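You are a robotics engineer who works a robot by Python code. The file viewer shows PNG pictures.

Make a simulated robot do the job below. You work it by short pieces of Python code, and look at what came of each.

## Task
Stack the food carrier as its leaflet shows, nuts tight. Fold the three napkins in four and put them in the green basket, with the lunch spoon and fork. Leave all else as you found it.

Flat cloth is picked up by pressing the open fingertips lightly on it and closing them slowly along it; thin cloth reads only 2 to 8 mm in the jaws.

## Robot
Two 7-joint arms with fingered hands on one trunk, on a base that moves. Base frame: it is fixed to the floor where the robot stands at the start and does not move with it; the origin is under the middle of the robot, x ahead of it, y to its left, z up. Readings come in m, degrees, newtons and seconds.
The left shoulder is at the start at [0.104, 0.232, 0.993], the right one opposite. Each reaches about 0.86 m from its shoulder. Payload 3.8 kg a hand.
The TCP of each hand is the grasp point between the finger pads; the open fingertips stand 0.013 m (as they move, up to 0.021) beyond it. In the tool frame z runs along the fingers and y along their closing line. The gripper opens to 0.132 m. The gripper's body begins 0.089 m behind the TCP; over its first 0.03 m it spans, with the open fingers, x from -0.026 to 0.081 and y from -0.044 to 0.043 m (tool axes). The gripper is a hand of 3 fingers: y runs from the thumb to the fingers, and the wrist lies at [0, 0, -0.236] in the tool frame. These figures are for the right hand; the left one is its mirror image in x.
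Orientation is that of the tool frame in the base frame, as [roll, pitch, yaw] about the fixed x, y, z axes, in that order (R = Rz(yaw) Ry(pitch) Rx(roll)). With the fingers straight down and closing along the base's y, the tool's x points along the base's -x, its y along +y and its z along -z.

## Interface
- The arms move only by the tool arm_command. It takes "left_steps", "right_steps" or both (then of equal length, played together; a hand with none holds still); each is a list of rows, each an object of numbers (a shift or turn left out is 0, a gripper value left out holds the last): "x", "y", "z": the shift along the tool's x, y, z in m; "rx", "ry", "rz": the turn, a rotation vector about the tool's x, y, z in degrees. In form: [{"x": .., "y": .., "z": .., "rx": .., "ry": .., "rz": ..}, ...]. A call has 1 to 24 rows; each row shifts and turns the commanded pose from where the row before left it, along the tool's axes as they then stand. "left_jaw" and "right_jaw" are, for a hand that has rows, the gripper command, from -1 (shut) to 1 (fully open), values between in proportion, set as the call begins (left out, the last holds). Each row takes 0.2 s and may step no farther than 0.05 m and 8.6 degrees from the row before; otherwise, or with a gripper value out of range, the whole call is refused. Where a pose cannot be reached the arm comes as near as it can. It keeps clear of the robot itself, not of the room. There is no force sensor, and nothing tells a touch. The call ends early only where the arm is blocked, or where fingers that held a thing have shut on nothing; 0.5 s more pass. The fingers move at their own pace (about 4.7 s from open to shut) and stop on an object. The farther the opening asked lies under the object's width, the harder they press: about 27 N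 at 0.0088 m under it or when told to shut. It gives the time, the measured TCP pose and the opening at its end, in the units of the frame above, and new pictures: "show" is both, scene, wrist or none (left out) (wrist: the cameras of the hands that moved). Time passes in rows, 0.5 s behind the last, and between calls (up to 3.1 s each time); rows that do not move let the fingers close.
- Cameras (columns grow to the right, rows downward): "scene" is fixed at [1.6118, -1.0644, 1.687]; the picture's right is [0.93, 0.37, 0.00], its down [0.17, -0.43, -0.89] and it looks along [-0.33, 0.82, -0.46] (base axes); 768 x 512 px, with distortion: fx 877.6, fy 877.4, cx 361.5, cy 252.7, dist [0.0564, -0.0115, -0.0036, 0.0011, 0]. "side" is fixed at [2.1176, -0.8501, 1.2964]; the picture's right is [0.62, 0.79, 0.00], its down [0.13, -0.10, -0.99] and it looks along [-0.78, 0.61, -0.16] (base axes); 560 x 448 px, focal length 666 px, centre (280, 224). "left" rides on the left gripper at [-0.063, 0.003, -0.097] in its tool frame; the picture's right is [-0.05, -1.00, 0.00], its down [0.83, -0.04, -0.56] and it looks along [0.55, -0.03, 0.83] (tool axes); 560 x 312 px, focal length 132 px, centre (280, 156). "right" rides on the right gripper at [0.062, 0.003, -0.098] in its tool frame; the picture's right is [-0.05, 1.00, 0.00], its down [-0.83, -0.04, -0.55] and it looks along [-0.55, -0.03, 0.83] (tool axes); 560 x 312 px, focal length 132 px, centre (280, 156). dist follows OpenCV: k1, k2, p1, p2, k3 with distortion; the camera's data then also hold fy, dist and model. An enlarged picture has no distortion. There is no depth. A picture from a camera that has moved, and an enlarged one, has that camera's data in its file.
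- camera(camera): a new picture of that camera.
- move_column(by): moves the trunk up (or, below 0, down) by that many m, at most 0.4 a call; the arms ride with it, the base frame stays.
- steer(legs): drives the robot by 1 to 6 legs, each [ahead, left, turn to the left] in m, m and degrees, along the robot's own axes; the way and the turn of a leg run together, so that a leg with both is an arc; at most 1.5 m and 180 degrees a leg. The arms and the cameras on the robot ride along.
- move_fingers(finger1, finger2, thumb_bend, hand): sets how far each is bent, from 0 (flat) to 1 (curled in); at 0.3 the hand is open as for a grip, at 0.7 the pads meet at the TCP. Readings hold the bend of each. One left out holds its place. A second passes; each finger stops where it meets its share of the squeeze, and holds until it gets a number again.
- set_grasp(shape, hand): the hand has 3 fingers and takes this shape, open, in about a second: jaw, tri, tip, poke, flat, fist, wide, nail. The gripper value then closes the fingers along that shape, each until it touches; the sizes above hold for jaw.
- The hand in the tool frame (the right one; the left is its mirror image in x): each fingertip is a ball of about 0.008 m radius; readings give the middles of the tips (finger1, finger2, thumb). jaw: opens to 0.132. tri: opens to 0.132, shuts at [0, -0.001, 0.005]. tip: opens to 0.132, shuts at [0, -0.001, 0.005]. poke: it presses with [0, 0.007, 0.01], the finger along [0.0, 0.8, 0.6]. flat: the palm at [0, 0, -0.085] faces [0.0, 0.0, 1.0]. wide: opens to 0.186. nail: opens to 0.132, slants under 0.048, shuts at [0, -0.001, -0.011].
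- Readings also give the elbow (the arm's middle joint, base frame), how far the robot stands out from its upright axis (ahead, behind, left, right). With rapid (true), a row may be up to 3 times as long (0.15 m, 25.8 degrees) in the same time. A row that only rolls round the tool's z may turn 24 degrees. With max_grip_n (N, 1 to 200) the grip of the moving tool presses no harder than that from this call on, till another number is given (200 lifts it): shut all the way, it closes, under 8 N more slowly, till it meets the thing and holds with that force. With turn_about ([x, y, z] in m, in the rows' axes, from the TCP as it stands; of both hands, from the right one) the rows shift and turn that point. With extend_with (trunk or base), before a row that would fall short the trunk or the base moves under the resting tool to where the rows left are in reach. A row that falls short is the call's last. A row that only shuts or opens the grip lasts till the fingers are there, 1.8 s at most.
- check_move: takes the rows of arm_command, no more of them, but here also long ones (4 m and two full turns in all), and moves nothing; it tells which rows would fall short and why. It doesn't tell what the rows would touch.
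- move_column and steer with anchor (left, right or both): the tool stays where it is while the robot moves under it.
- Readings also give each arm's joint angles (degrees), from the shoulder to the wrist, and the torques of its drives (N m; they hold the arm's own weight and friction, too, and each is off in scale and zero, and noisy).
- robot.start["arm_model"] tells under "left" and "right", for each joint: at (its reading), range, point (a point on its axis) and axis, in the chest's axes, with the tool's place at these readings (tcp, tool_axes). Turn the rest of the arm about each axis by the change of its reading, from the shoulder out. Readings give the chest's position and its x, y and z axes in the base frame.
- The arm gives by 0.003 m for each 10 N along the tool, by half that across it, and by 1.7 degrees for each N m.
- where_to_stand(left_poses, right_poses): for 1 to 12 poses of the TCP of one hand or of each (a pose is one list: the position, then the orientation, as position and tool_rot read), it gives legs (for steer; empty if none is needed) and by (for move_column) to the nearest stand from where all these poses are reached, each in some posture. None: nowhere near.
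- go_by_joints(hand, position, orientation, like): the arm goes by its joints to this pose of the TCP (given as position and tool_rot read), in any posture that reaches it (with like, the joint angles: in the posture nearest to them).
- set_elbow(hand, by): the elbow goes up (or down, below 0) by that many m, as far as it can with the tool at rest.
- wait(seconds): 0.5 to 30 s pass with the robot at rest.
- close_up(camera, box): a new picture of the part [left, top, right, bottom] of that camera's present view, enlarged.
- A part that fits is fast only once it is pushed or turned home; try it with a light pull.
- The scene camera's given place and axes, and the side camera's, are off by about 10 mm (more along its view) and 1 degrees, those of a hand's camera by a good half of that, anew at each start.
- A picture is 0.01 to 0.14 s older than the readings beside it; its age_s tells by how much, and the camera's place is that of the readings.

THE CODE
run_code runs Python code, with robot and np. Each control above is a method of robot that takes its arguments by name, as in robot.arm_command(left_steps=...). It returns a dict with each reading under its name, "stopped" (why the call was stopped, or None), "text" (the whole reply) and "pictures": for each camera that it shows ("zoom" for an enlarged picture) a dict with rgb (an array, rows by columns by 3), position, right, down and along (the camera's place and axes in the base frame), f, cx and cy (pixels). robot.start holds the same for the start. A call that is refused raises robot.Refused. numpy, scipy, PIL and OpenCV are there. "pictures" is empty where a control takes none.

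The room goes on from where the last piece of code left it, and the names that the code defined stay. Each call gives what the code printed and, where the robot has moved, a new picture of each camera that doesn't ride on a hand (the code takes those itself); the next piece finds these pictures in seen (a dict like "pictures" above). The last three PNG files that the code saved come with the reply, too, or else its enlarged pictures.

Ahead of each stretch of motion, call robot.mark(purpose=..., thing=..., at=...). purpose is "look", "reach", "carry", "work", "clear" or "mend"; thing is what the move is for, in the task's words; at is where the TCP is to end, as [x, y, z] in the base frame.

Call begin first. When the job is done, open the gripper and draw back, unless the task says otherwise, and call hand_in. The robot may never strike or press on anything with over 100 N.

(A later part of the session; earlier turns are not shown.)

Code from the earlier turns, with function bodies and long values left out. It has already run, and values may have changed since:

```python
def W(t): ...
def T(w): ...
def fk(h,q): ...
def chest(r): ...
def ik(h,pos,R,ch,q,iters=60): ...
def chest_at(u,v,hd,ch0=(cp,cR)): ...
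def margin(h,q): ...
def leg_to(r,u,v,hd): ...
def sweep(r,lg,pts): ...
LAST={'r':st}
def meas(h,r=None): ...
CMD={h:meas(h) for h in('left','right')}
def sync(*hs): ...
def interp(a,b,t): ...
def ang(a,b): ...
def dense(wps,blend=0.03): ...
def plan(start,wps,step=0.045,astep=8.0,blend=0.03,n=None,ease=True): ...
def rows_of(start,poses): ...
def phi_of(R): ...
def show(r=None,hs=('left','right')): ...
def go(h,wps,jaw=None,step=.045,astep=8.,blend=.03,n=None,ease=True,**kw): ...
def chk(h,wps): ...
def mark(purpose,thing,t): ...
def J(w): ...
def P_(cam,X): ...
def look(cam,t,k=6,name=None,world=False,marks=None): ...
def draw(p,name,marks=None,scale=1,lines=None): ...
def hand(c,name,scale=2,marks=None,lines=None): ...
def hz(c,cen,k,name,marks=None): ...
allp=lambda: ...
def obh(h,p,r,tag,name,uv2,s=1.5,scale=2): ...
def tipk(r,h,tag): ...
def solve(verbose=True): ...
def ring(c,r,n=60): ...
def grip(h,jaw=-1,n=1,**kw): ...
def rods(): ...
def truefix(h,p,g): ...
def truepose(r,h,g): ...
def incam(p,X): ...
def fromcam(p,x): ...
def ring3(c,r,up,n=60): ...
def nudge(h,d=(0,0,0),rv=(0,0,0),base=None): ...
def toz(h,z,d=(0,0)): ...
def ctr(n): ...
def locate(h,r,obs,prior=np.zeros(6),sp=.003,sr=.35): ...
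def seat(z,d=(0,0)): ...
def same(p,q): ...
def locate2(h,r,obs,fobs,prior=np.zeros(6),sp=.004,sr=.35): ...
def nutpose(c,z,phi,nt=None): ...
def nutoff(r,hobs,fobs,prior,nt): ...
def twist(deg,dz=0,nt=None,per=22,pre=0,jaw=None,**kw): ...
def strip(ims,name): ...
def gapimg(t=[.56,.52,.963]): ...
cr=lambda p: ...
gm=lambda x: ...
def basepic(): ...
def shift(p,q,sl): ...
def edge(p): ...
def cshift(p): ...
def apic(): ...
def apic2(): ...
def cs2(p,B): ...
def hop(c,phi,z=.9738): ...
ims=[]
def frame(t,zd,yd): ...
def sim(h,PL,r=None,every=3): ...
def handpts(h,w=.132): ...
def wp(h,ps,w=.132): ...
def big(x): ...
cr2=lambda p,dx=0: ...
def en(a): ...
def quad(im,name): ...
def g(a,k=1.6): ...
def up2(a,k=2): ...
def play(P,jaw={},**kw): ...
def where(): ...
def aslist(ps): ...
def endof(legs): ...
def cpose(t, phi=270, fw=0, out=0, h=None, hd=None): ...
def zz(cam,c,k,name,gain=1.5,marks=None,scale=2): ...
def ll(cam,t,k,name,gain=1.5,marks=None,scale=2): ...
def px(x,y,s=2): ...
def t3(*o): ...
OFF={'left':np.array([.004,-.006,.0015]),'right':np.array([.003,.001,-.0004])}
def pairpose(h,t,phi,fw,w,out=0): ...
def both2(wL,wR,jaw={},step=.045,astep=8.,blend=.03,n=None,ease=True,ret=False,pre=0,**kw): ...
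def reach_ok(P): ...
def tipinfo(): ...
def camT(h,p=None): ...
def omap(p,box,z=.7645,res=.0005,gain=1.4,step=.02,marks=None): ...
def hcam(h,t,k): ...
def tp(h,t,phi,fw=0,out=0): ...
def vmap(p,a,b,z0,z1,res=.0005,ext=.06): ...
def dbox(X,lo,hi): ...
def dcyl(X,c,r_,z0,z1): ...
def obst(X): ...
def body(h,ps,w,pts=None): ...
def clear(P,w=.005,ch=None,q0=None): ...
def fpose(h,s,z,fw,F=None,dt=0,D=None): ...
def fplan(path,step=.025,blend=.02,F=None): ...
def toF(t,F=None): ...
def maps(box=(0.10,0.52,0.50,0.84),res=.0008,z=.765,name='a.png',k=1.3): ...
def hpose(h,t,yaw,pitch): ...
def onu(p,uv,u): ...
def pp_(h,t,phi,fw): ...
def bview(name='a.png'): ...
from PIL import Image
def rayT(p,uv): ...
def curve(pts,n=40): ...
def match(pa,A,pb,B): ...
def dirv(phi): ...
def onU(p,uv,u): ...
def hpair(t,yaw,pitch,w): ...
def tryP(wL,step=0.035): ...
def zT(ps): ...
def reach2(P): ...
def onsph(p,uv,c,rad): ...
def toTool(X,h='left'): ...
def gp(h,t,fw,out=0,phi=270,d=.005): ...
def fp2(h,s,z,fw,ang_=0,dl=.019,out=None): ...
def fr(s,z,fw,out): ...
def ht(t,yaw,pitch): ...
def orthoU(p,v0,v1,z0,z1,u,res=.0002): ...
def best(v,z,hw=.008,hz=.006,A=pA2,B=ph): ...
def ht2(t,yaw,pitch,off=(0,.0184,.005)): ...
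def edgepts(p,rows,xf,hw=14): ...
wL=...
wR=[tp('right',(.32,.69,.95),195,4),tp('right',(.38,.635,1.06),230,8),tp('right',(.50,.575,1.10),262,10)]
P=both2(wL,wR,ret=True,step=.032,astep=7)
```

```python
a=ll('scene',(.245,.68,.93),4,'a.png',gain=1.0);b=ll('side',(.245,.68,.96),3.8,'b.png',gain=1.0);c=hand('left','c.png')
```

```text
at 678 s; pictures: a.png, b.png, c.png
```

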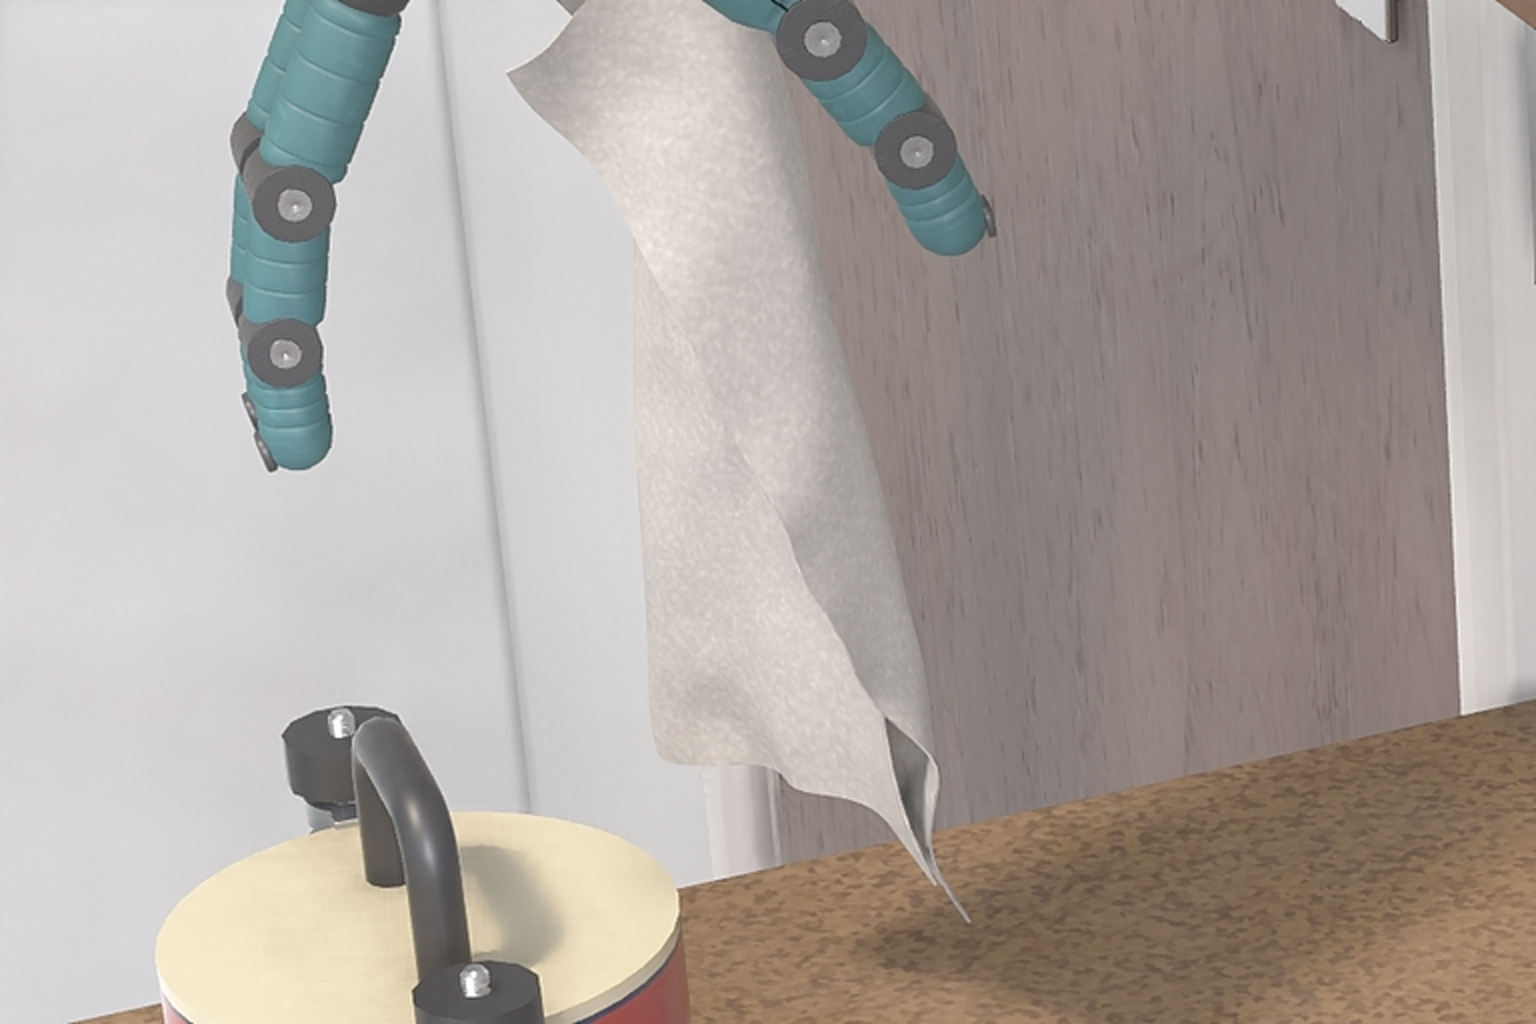

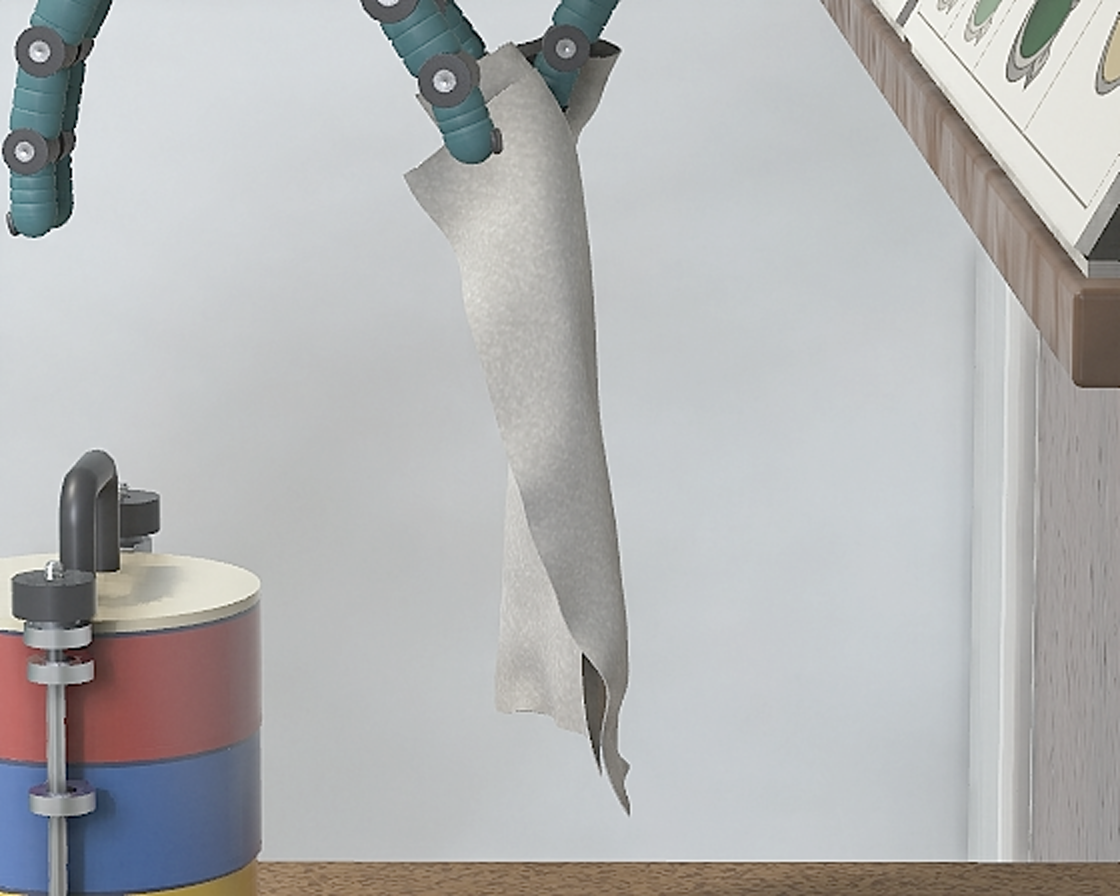

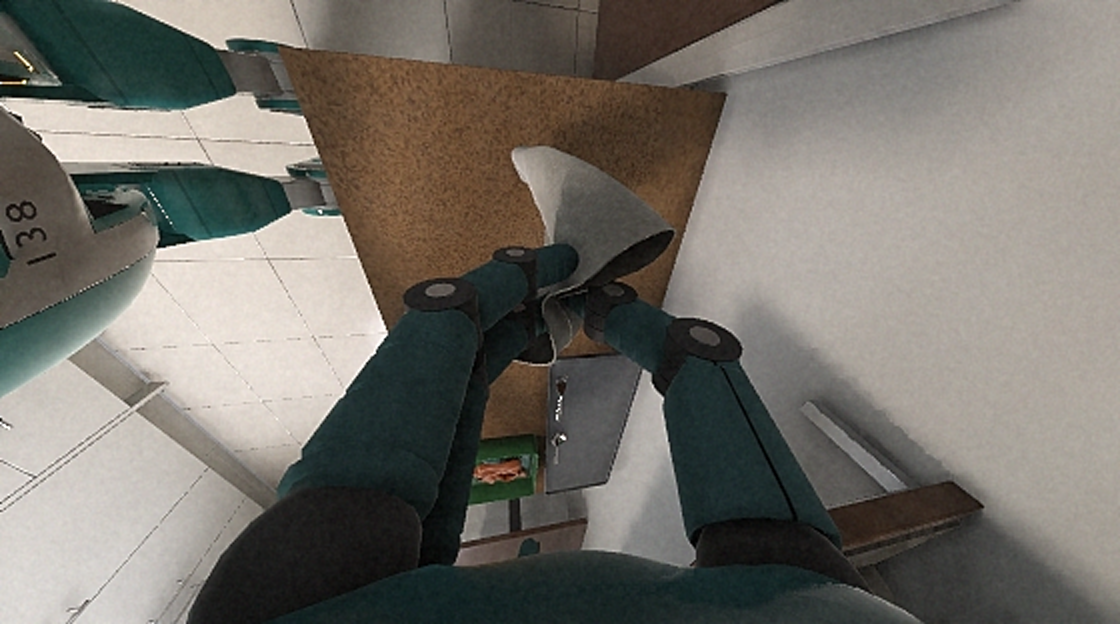

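```python
for n,pa,pb in [('fold bottom',(660,757),(499,711)),('corner1',(968,922),(630,815)),('corner2',(936,884),(601,776)),('notch',(887,718),(584,653)),('top corner',(507,73),(404,176)),('mid edge',(635,240),(463,280))]:
    print(n,end=' ');t3((a,px(*pa)),(b,px(*pb)))
# map from the right hand camera on plane v=.68
cr=camT('right')
draw(cr,'c.png',None,3,None)
im=Image.open('c.png');im.crop((650,430,1000,936)).resize((1050,1518),Image.LANCZOS).save('c.png')
```

```text
fold bottom [0.2055 0.6557 0.8465] [0.0002, 0.0002]
corner1 [0.3069 0.7063 0.8297] [0.0004, 0.0004]
corner2 [0.3157 0.6953 0.8473] [0.0, 0.0]
notch [0.3054 0.6891 0.8926] [0.0003, 0.0003]
top corner [0.2599 0.6202 1.0682] [0.0002, 0.0002]
mid edge [0.2872 0.6418 1.0306] [0.0017, 0.0017]
at 678 s; pictures: c.png
```

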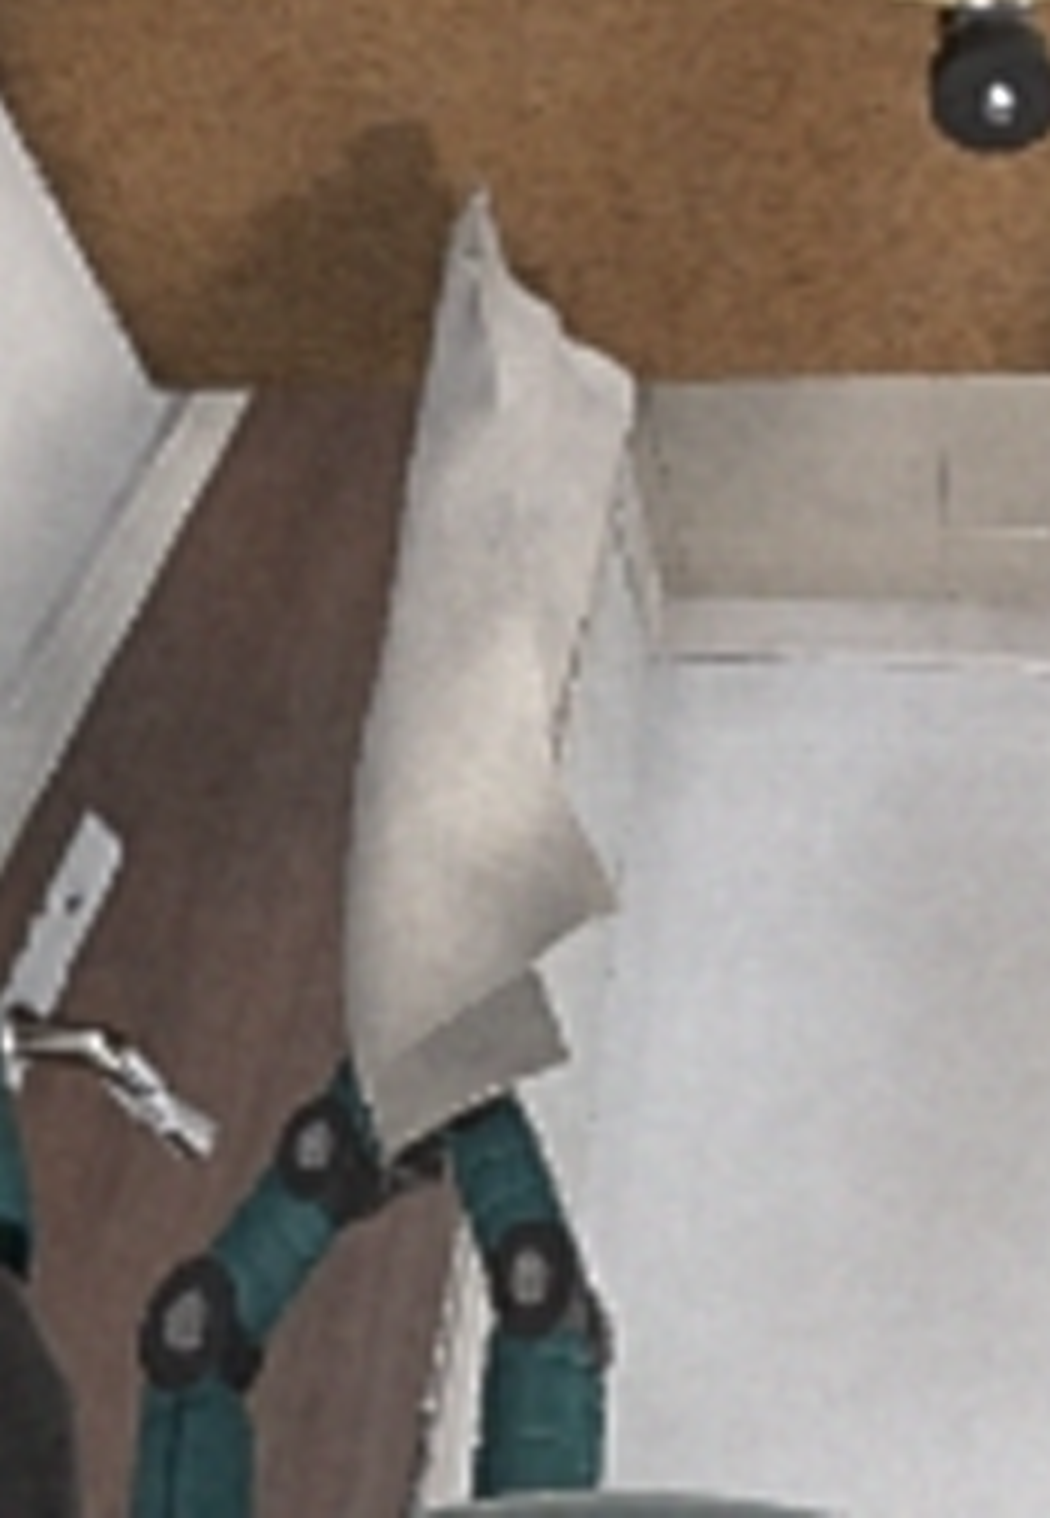

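```python
from scipy.spatial.transform import Rotation as Rot
UA=W([1,0,0])-W([0,0,0])
def tq(h,t,phi,tilt,d=.006):
    p,R=tp(h,t,phi,0);R=Rot.from_rotvec(UA*np.radians(tilt)).as_matrix()@R
    return p-R[:,2]*d,R
print((T(tq('left',(0,0,0),300,30)[1][:,2])-T([0,0,0])).round(2))
du=.975-where()[0]
def sh(t): return (t[0]-du,t[1],t[2])
U0=.985
path=[((U0,.60,1.11),260,10),((U0,.535,1.09),250,10),((U0,.520,1.056),250,10),((U0,.543,1.028),252,10),((U0,.60,1.004),262,10),((U0,.655,.965),275,12),((U0,.682,.917),288,15),
((U0,.635,.897),298,20),((U0,.590,.866),305,27),((U0,.567,.838),308,33),((U0,.562,.815),308,36),((U0,.53,.84),308,36)]
wl=[tq('left',sh(t),ph,ti) for t,ph,ti in path]
PP={'left':plan(CMD['left'],wl,.05,8.5)}
print(len(PP['left']))
print(robot.check_move(left_steps=rows_of(CMD['left'],wl))['text'][:700])
```

```text
[-0.    0.5  -0.87]
14
left hand would fall short: row 12 (row 12: the arm would meet the robot's body; short by 0.006 m and 0.0 degrees; the last pose is in reach with the trunk moved by -0.05 m; with extend_with the robot looks for a place from which the rows are in reach)
left fingertips at the last pose, as now bent (base frame): [[0.505, 0.271, 0.834], [0.528, 0.268, 0.842], [0.515, 0.276, 0.843]]
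at 678 s; pictures: scene, side
```

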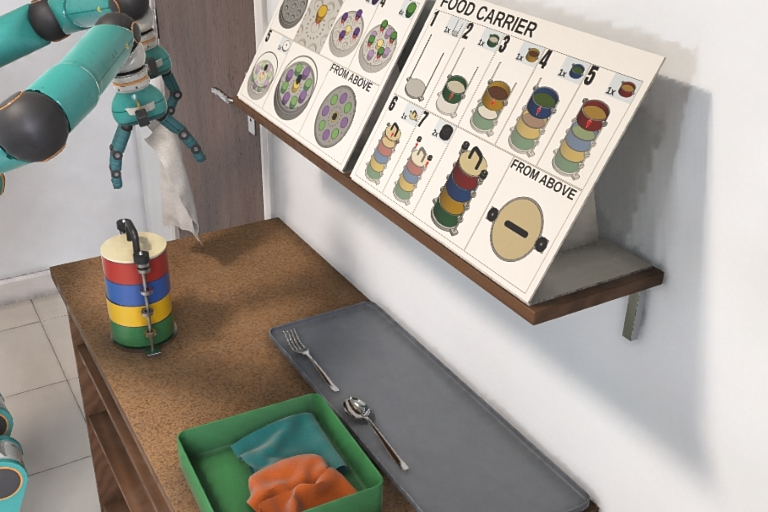

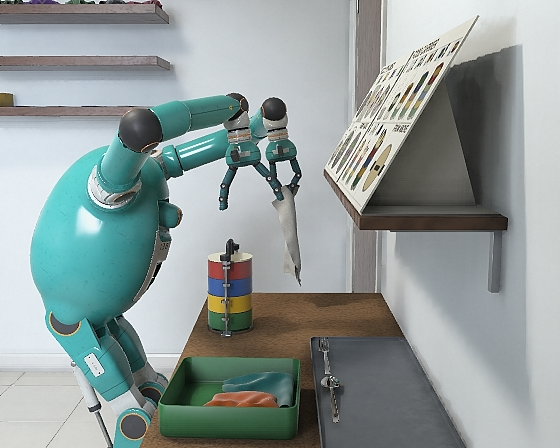

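```python
a=ll('scene',(.245,.68,.95),3.4,'a.png',gain=1.0);b=ll('side',(.245,.68,.96),3.8,'b.png',gain=1.0);c=hand('left','c.png')
```

```text
at 678 s; pictures: a.png, b.png, c.png
```

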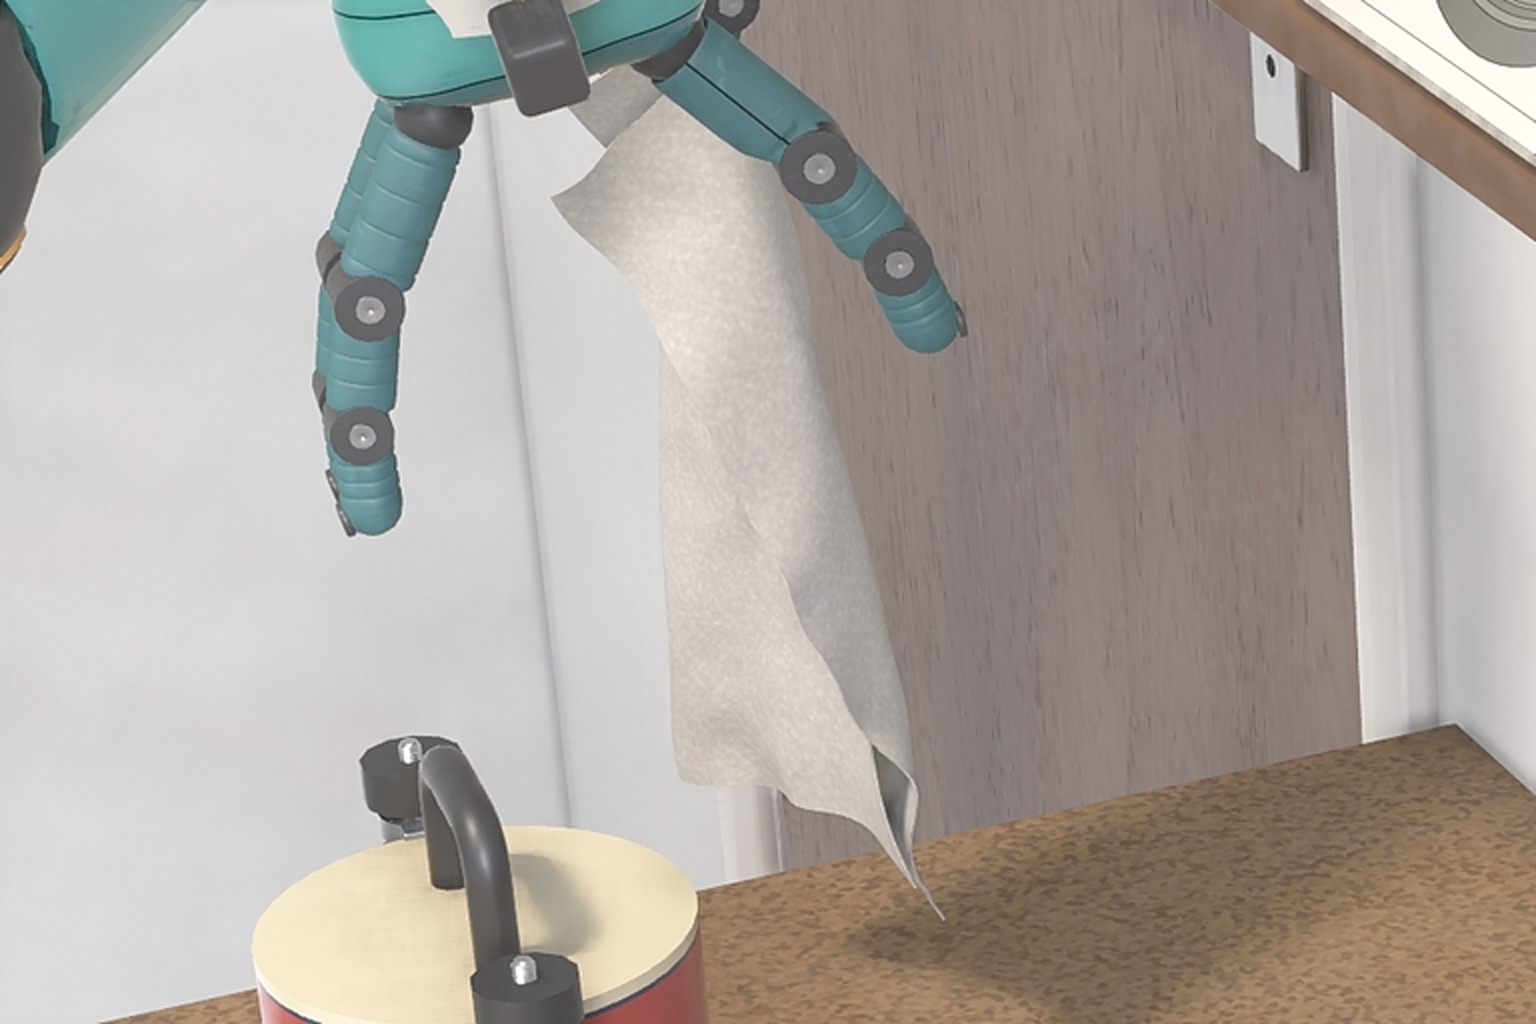

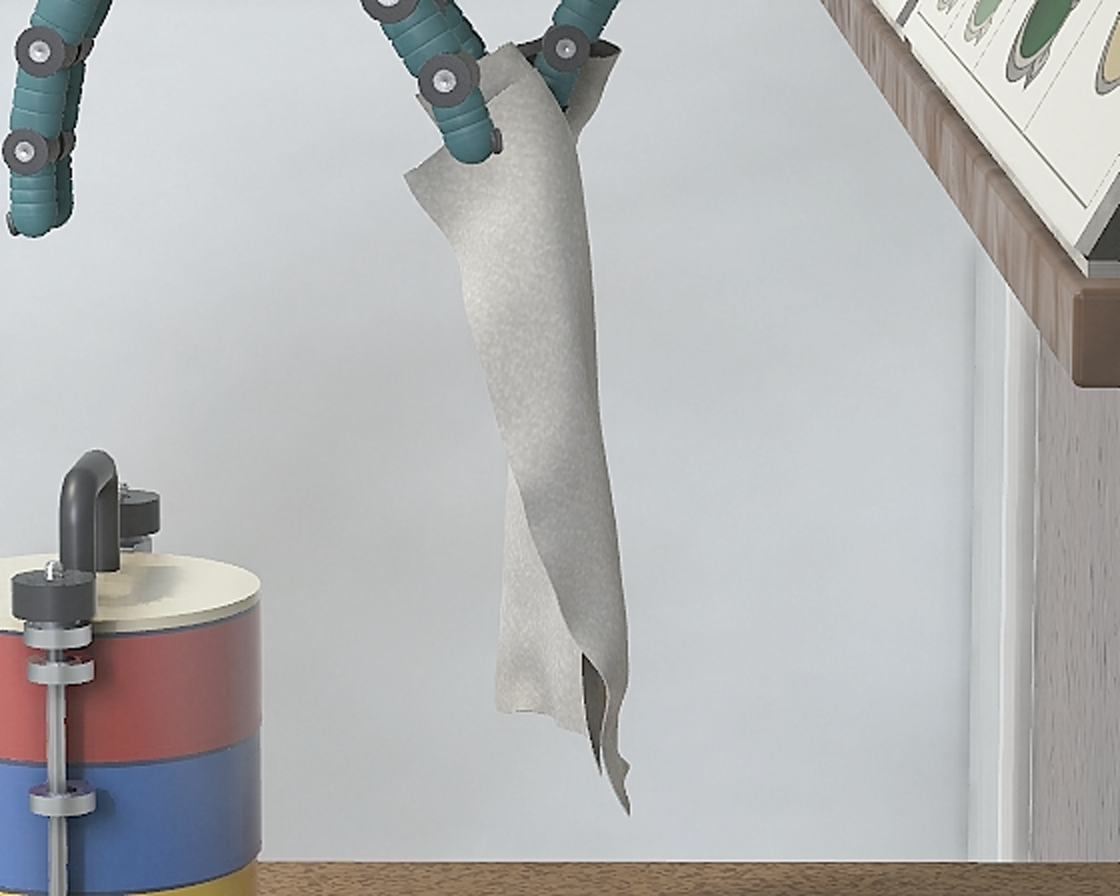

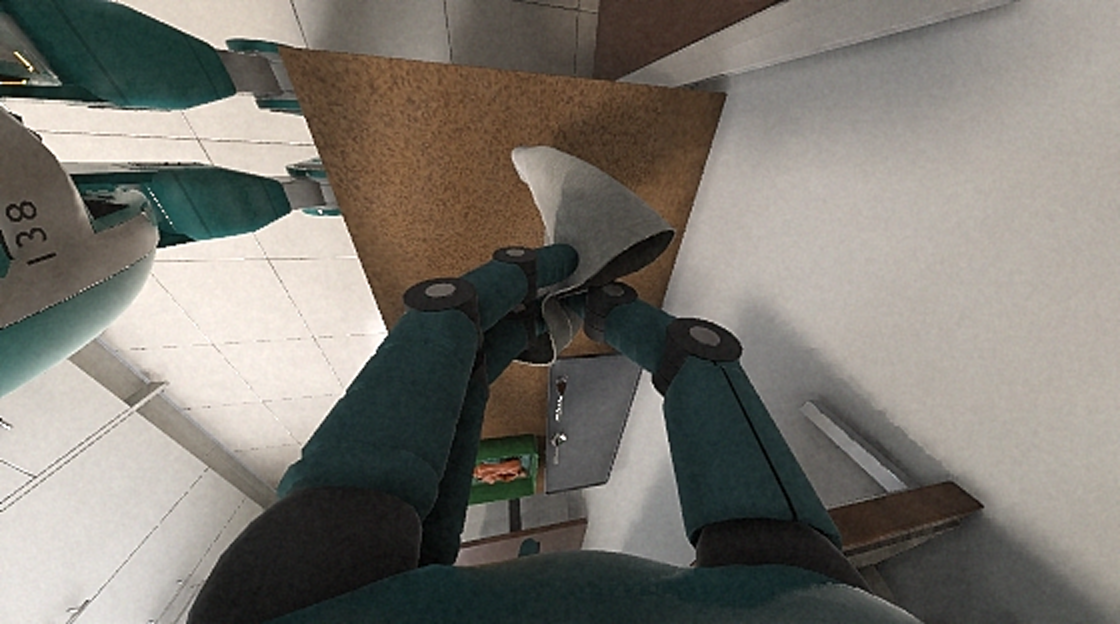

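```python
mark('carry','white napkin',(.987,.652,1.10))
r=robot.steer(legs=[leg_to(LAST['r'],.965,.148,90)]);LAST['r']=r;sync();show(r);print(where(),r['text'][:300])
```

```text
t 684.2 stopped None
  left T [0.9699 0.6622 1.0984] phi 270.6 z [-0.002  0.172 -0.985] w 0.0 err [0. 0. 0.] 0.0 q [125.  36. -67.  80. -83. 101.  74.] elb [0.701 0.52  1.252]
  right T [1.2261 0.5658 1.1008] phi 262.4 z [ 0.023  0.169 -0.985] w 0.1307 err [0. 0. 0.] 0.0 q [ 136.   93.  -87.  120.  112.  -93. -116.] elb [1.453 0.346 1.28 ]
(np.float64(0.9492582670132313), np.float64(0.15369470552701803), 90.4) time: 684.2
left_position: [1.1703, -0.0978, 1.0984]
left_tool_rot: [-170.1, 0.0, -38.5]
left_width: 0.0
left_shape: jaw
left_bend: [0.72, 0.72, 0.7]
left_fingertips: [[-0.0118, 0.0021, 0.0056], [0.0114, 0.003, 0.0059], [-0.0001, -0.0056, 0.0038]]
left_joint angles: [125.1, 35.9, -67.2, 80.5, -83.1,
at 684 s; pictures: scene, side
```

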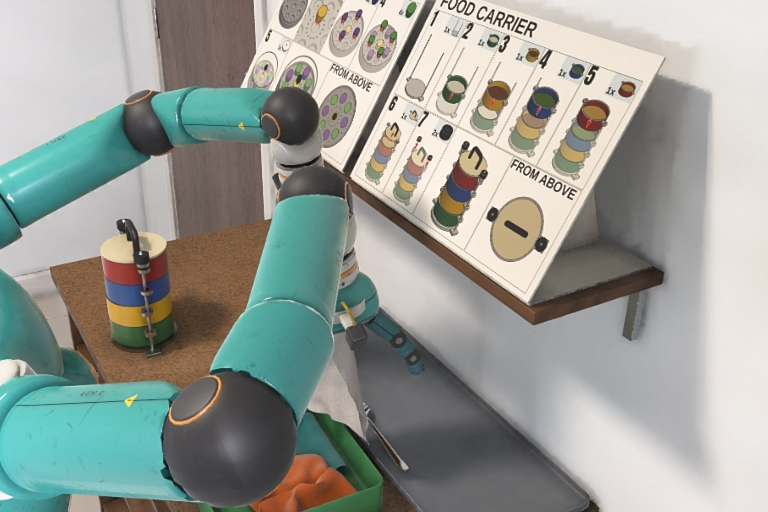

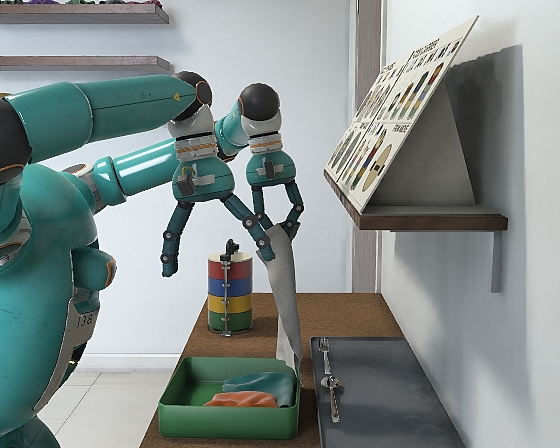

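```python
cr=camT('right');cl=camT('left')
box=(.85,.42,1.15,.80)
sd=ll('side',(1.0,.6,.86),3,'b.png',gain=1.2)
ims=[np.array(omap(p,box,.785,.0006,1.3,.02)) for p in (cl,cr)]
Image.fromarray(np.concatenate(ims,1)).save('a.png')
draw(cr,'c.png',None,2,None)
```

```text
Traceback (most recent call last):
  File "code347", line 4, in <module>
    ims=[np.array(omap(p,box,.785,.0006,1.3,.02)) for p in (cl,cr)]
                  ~~~~^^^^^^^^^^^^^^^^^^^^^^^^^^
  File "code136", line 4, in omap
    im=grid(g(ortho(p,*box,z,res),gain),*box,res,step)
              ~~~~~^^^^^^^^^^^^^^
  File "code14", line 16, in ortho
    im=cv2.remap(np.ascontiguousarray(p['rgb']),uv[...,0],uv[...,1],cv2.INTER_CUBIC);im[~front]=0
cv2.error: OpenCV(4.12.0) /io/opencv/modules/imgproc/src/imgwarp.cpp:1703: error: (-215:Assertion failed) !_map1.empty() in function 'remap'
at 686 s; pictures: b.png
```

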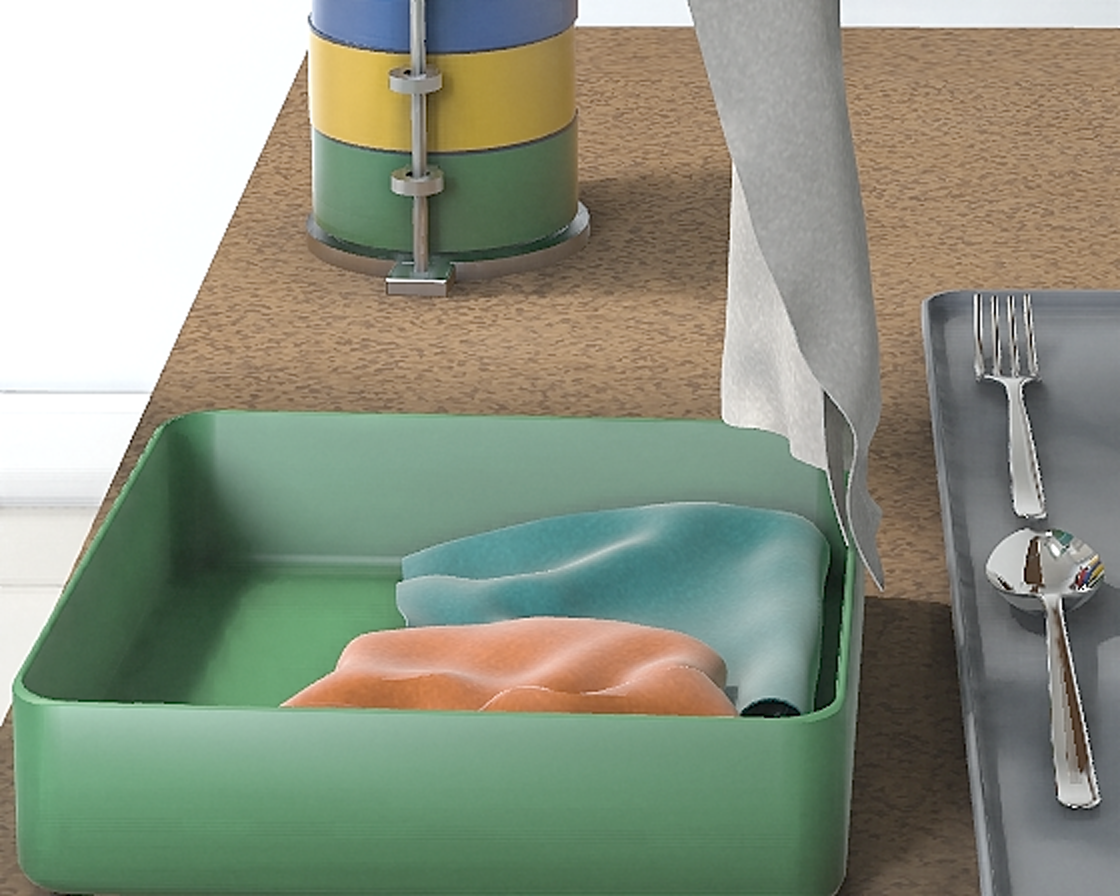

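```python
box=(.85,1.15,.42,.80)
ims=[np.array(omap(p,box,.785,.0005,1.3,.02)) for p in (cl,cr)]
Image.fromarray(np.concatenate(ims,1)).save('a.png')
draw(cr,'c.png',None,2,None)
```

```text
at 686 s; pictures: a.png, c.png
```

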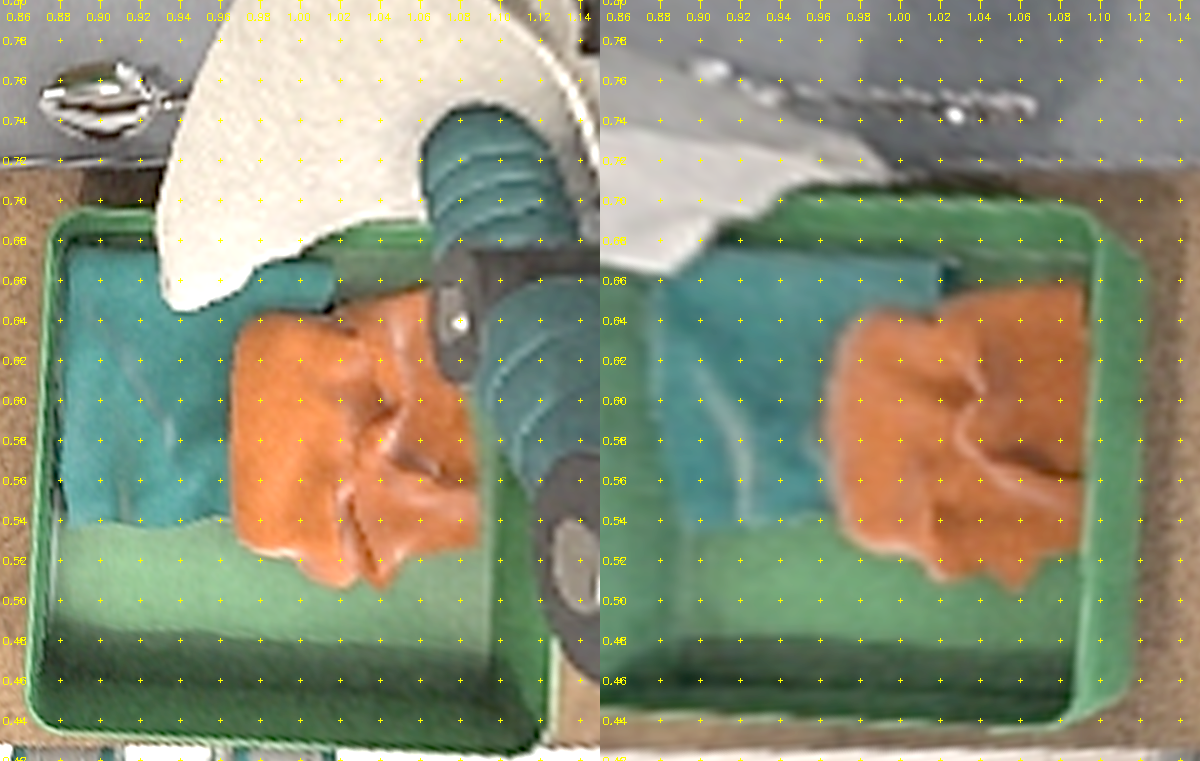

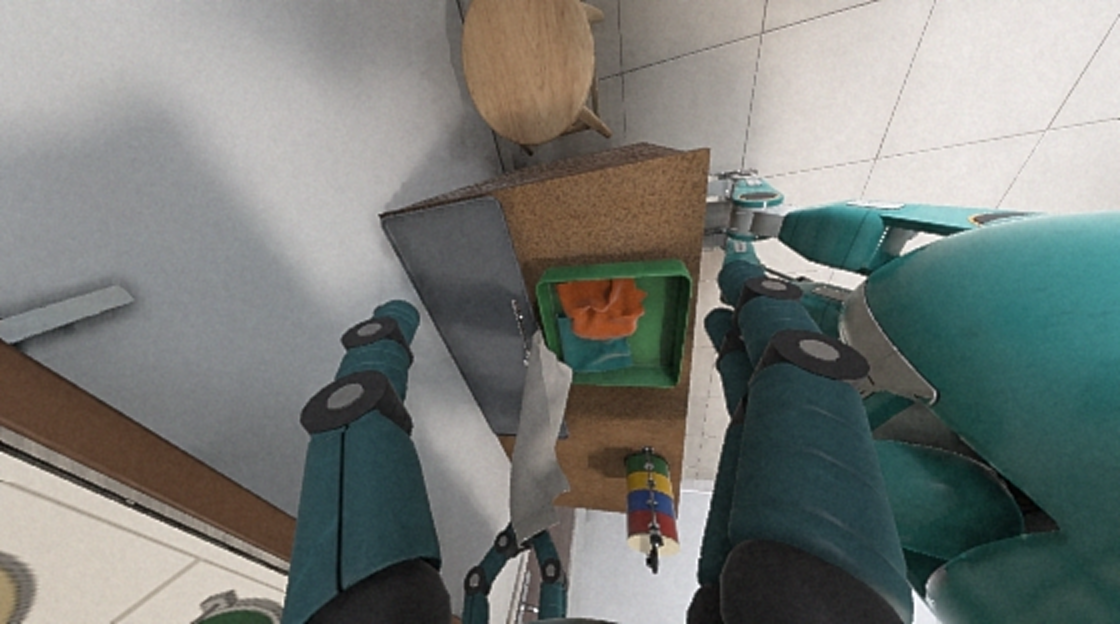

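```python
U0=.99
wl=[tq('left',(.98,.62,1.104),266,10),tq('left',(U0,.54,1.094),259,10),tq('left',(U0,.503,1.066),256,10)]
P={'left':plan(CMD['left'],wl,.03,6)}
print(len(P['left']),reach2(P));clear(P)
mark('carry','white napkin',(U0,.503,1.07))
r=play(P)
cr=camT('right');cl=camT('left')
sd=ll('side',(1.0,.56,.86),3,'b.png',gain=1.2)
ims=[np.array(omap(p,box,.80,.0005,1.1,.02)) for p in (cl,cr)]
Image.fromarray(np.concatenate(ims,1)).save('a.png')
```

```text
7 True
left {} ik 0.0 q [125, 36, -67, 83, -82, 99, 74] [126, 38, -63, 111, -77, 102, 90]
t 687.5 stopped None
  left T [0.9854 0.5074 1.0702] phi 255.7 z [-0.002  0.172 -0.985] w 0.0 err [-0.0006 -0.0006 -0.0002] 0.2 q [128.  38. -67. 112. -75.  96.  89.] elb [0.691 0.513 1.27 ]
at 687 s; pictures: scene, side, b.png, a.png
```

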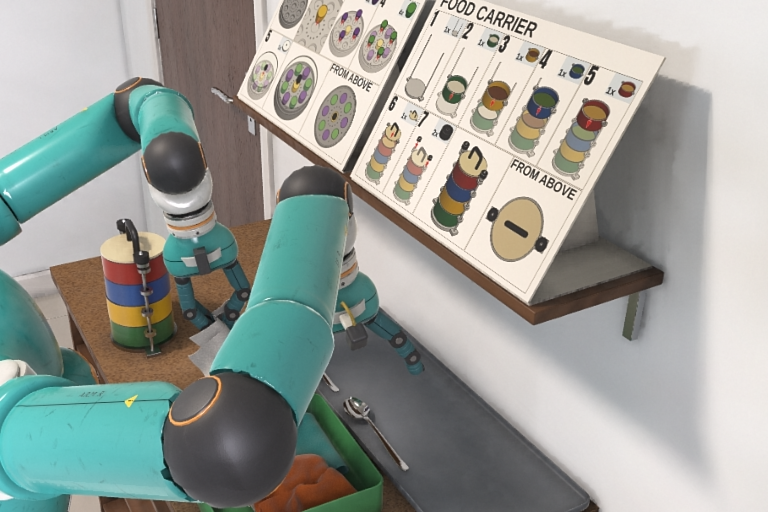

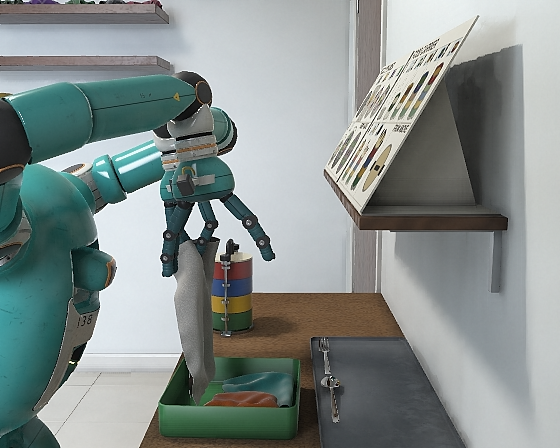

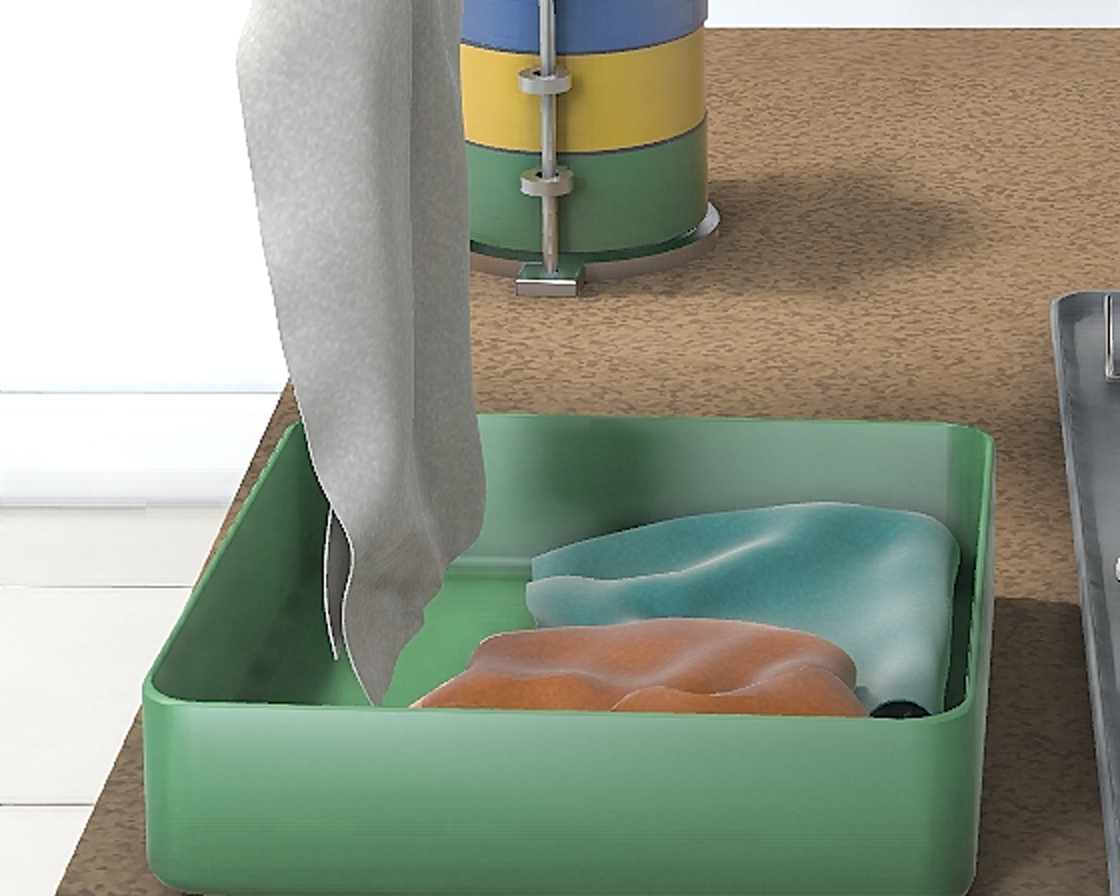

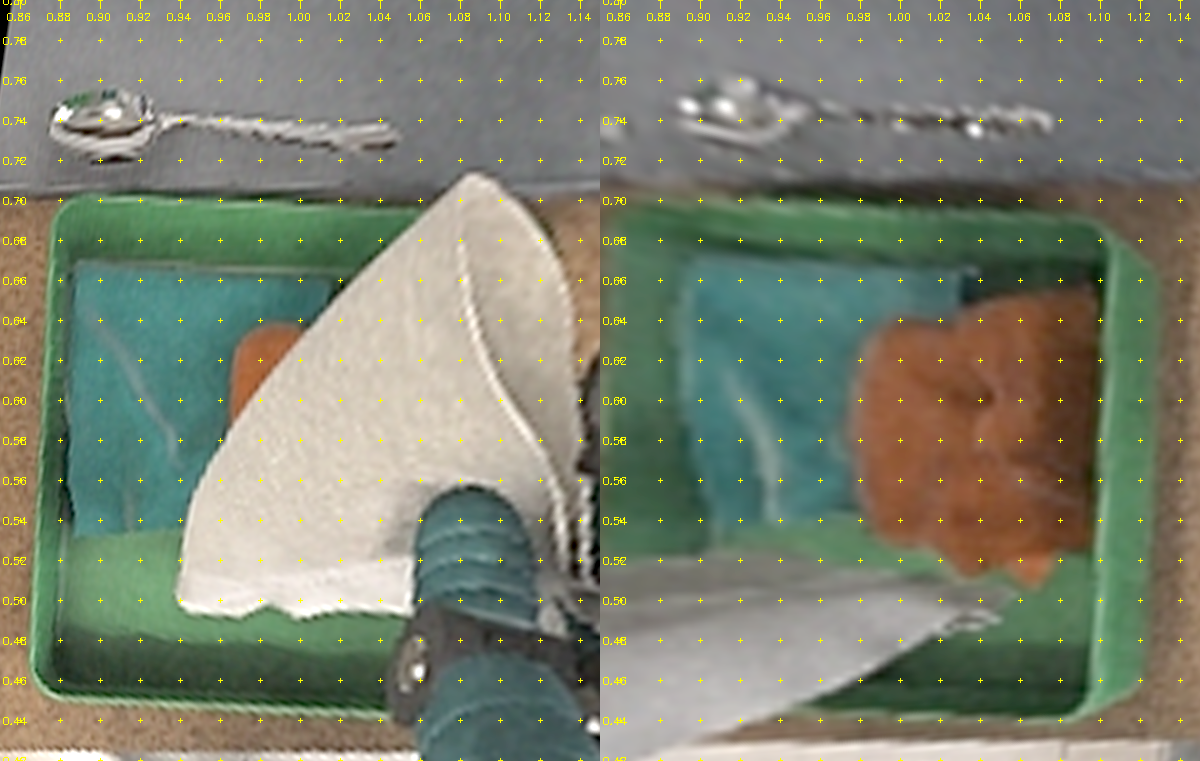

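```python
wl=[tq('left',(U0,.520,1.048),256,10),tq('left',(U0,.541,1.028),257,10),tq('left',(U0,.602,.997),265,10),tq('left',(U0,.655,.958),274,12),tq('left',(U0,.678,.910),284,15)]
P={'left':plan(CMD['left'],wl,.024,6)}
print(len(P['left']),reach2(P));clear(P)
mark('work','white napkin',(U0,.678,.915))
r=play(P)
cr=camT('right');cl=camT('left')
sd=ll('side',(1.0,.59,.86),3,'b.png',gain=1.2)
ims=[np.array(omap(p,box,.79,.0005,1.1,.02)) for p in (cl,cr)]
Image.fromarray(np.concatenate(ims,1)).save('a.png')
draw(cl,'c.png',None,2,None)
```

```text
11 True
left {'basket': (0.077, 10, 6)} ik 0.0 q [112, 32, -81, 89, -99, 82, 84] [127, 38, -67, 111, -76, 96, 95]
t 691.7 stopped None
  left T [0.9856 0.6827 0.9139] phi 284.2 z [-0.001  0.261 -0.965] w 0.0 err [-0.0004  0.0002 -0.0004] 0.3 q [ 112.   32.  -80.   89. -100.   82.   95.] elb [0.7   0.538 1.167]
at 692 s; pictures: scene, side, b.png, a.png, c.png
```

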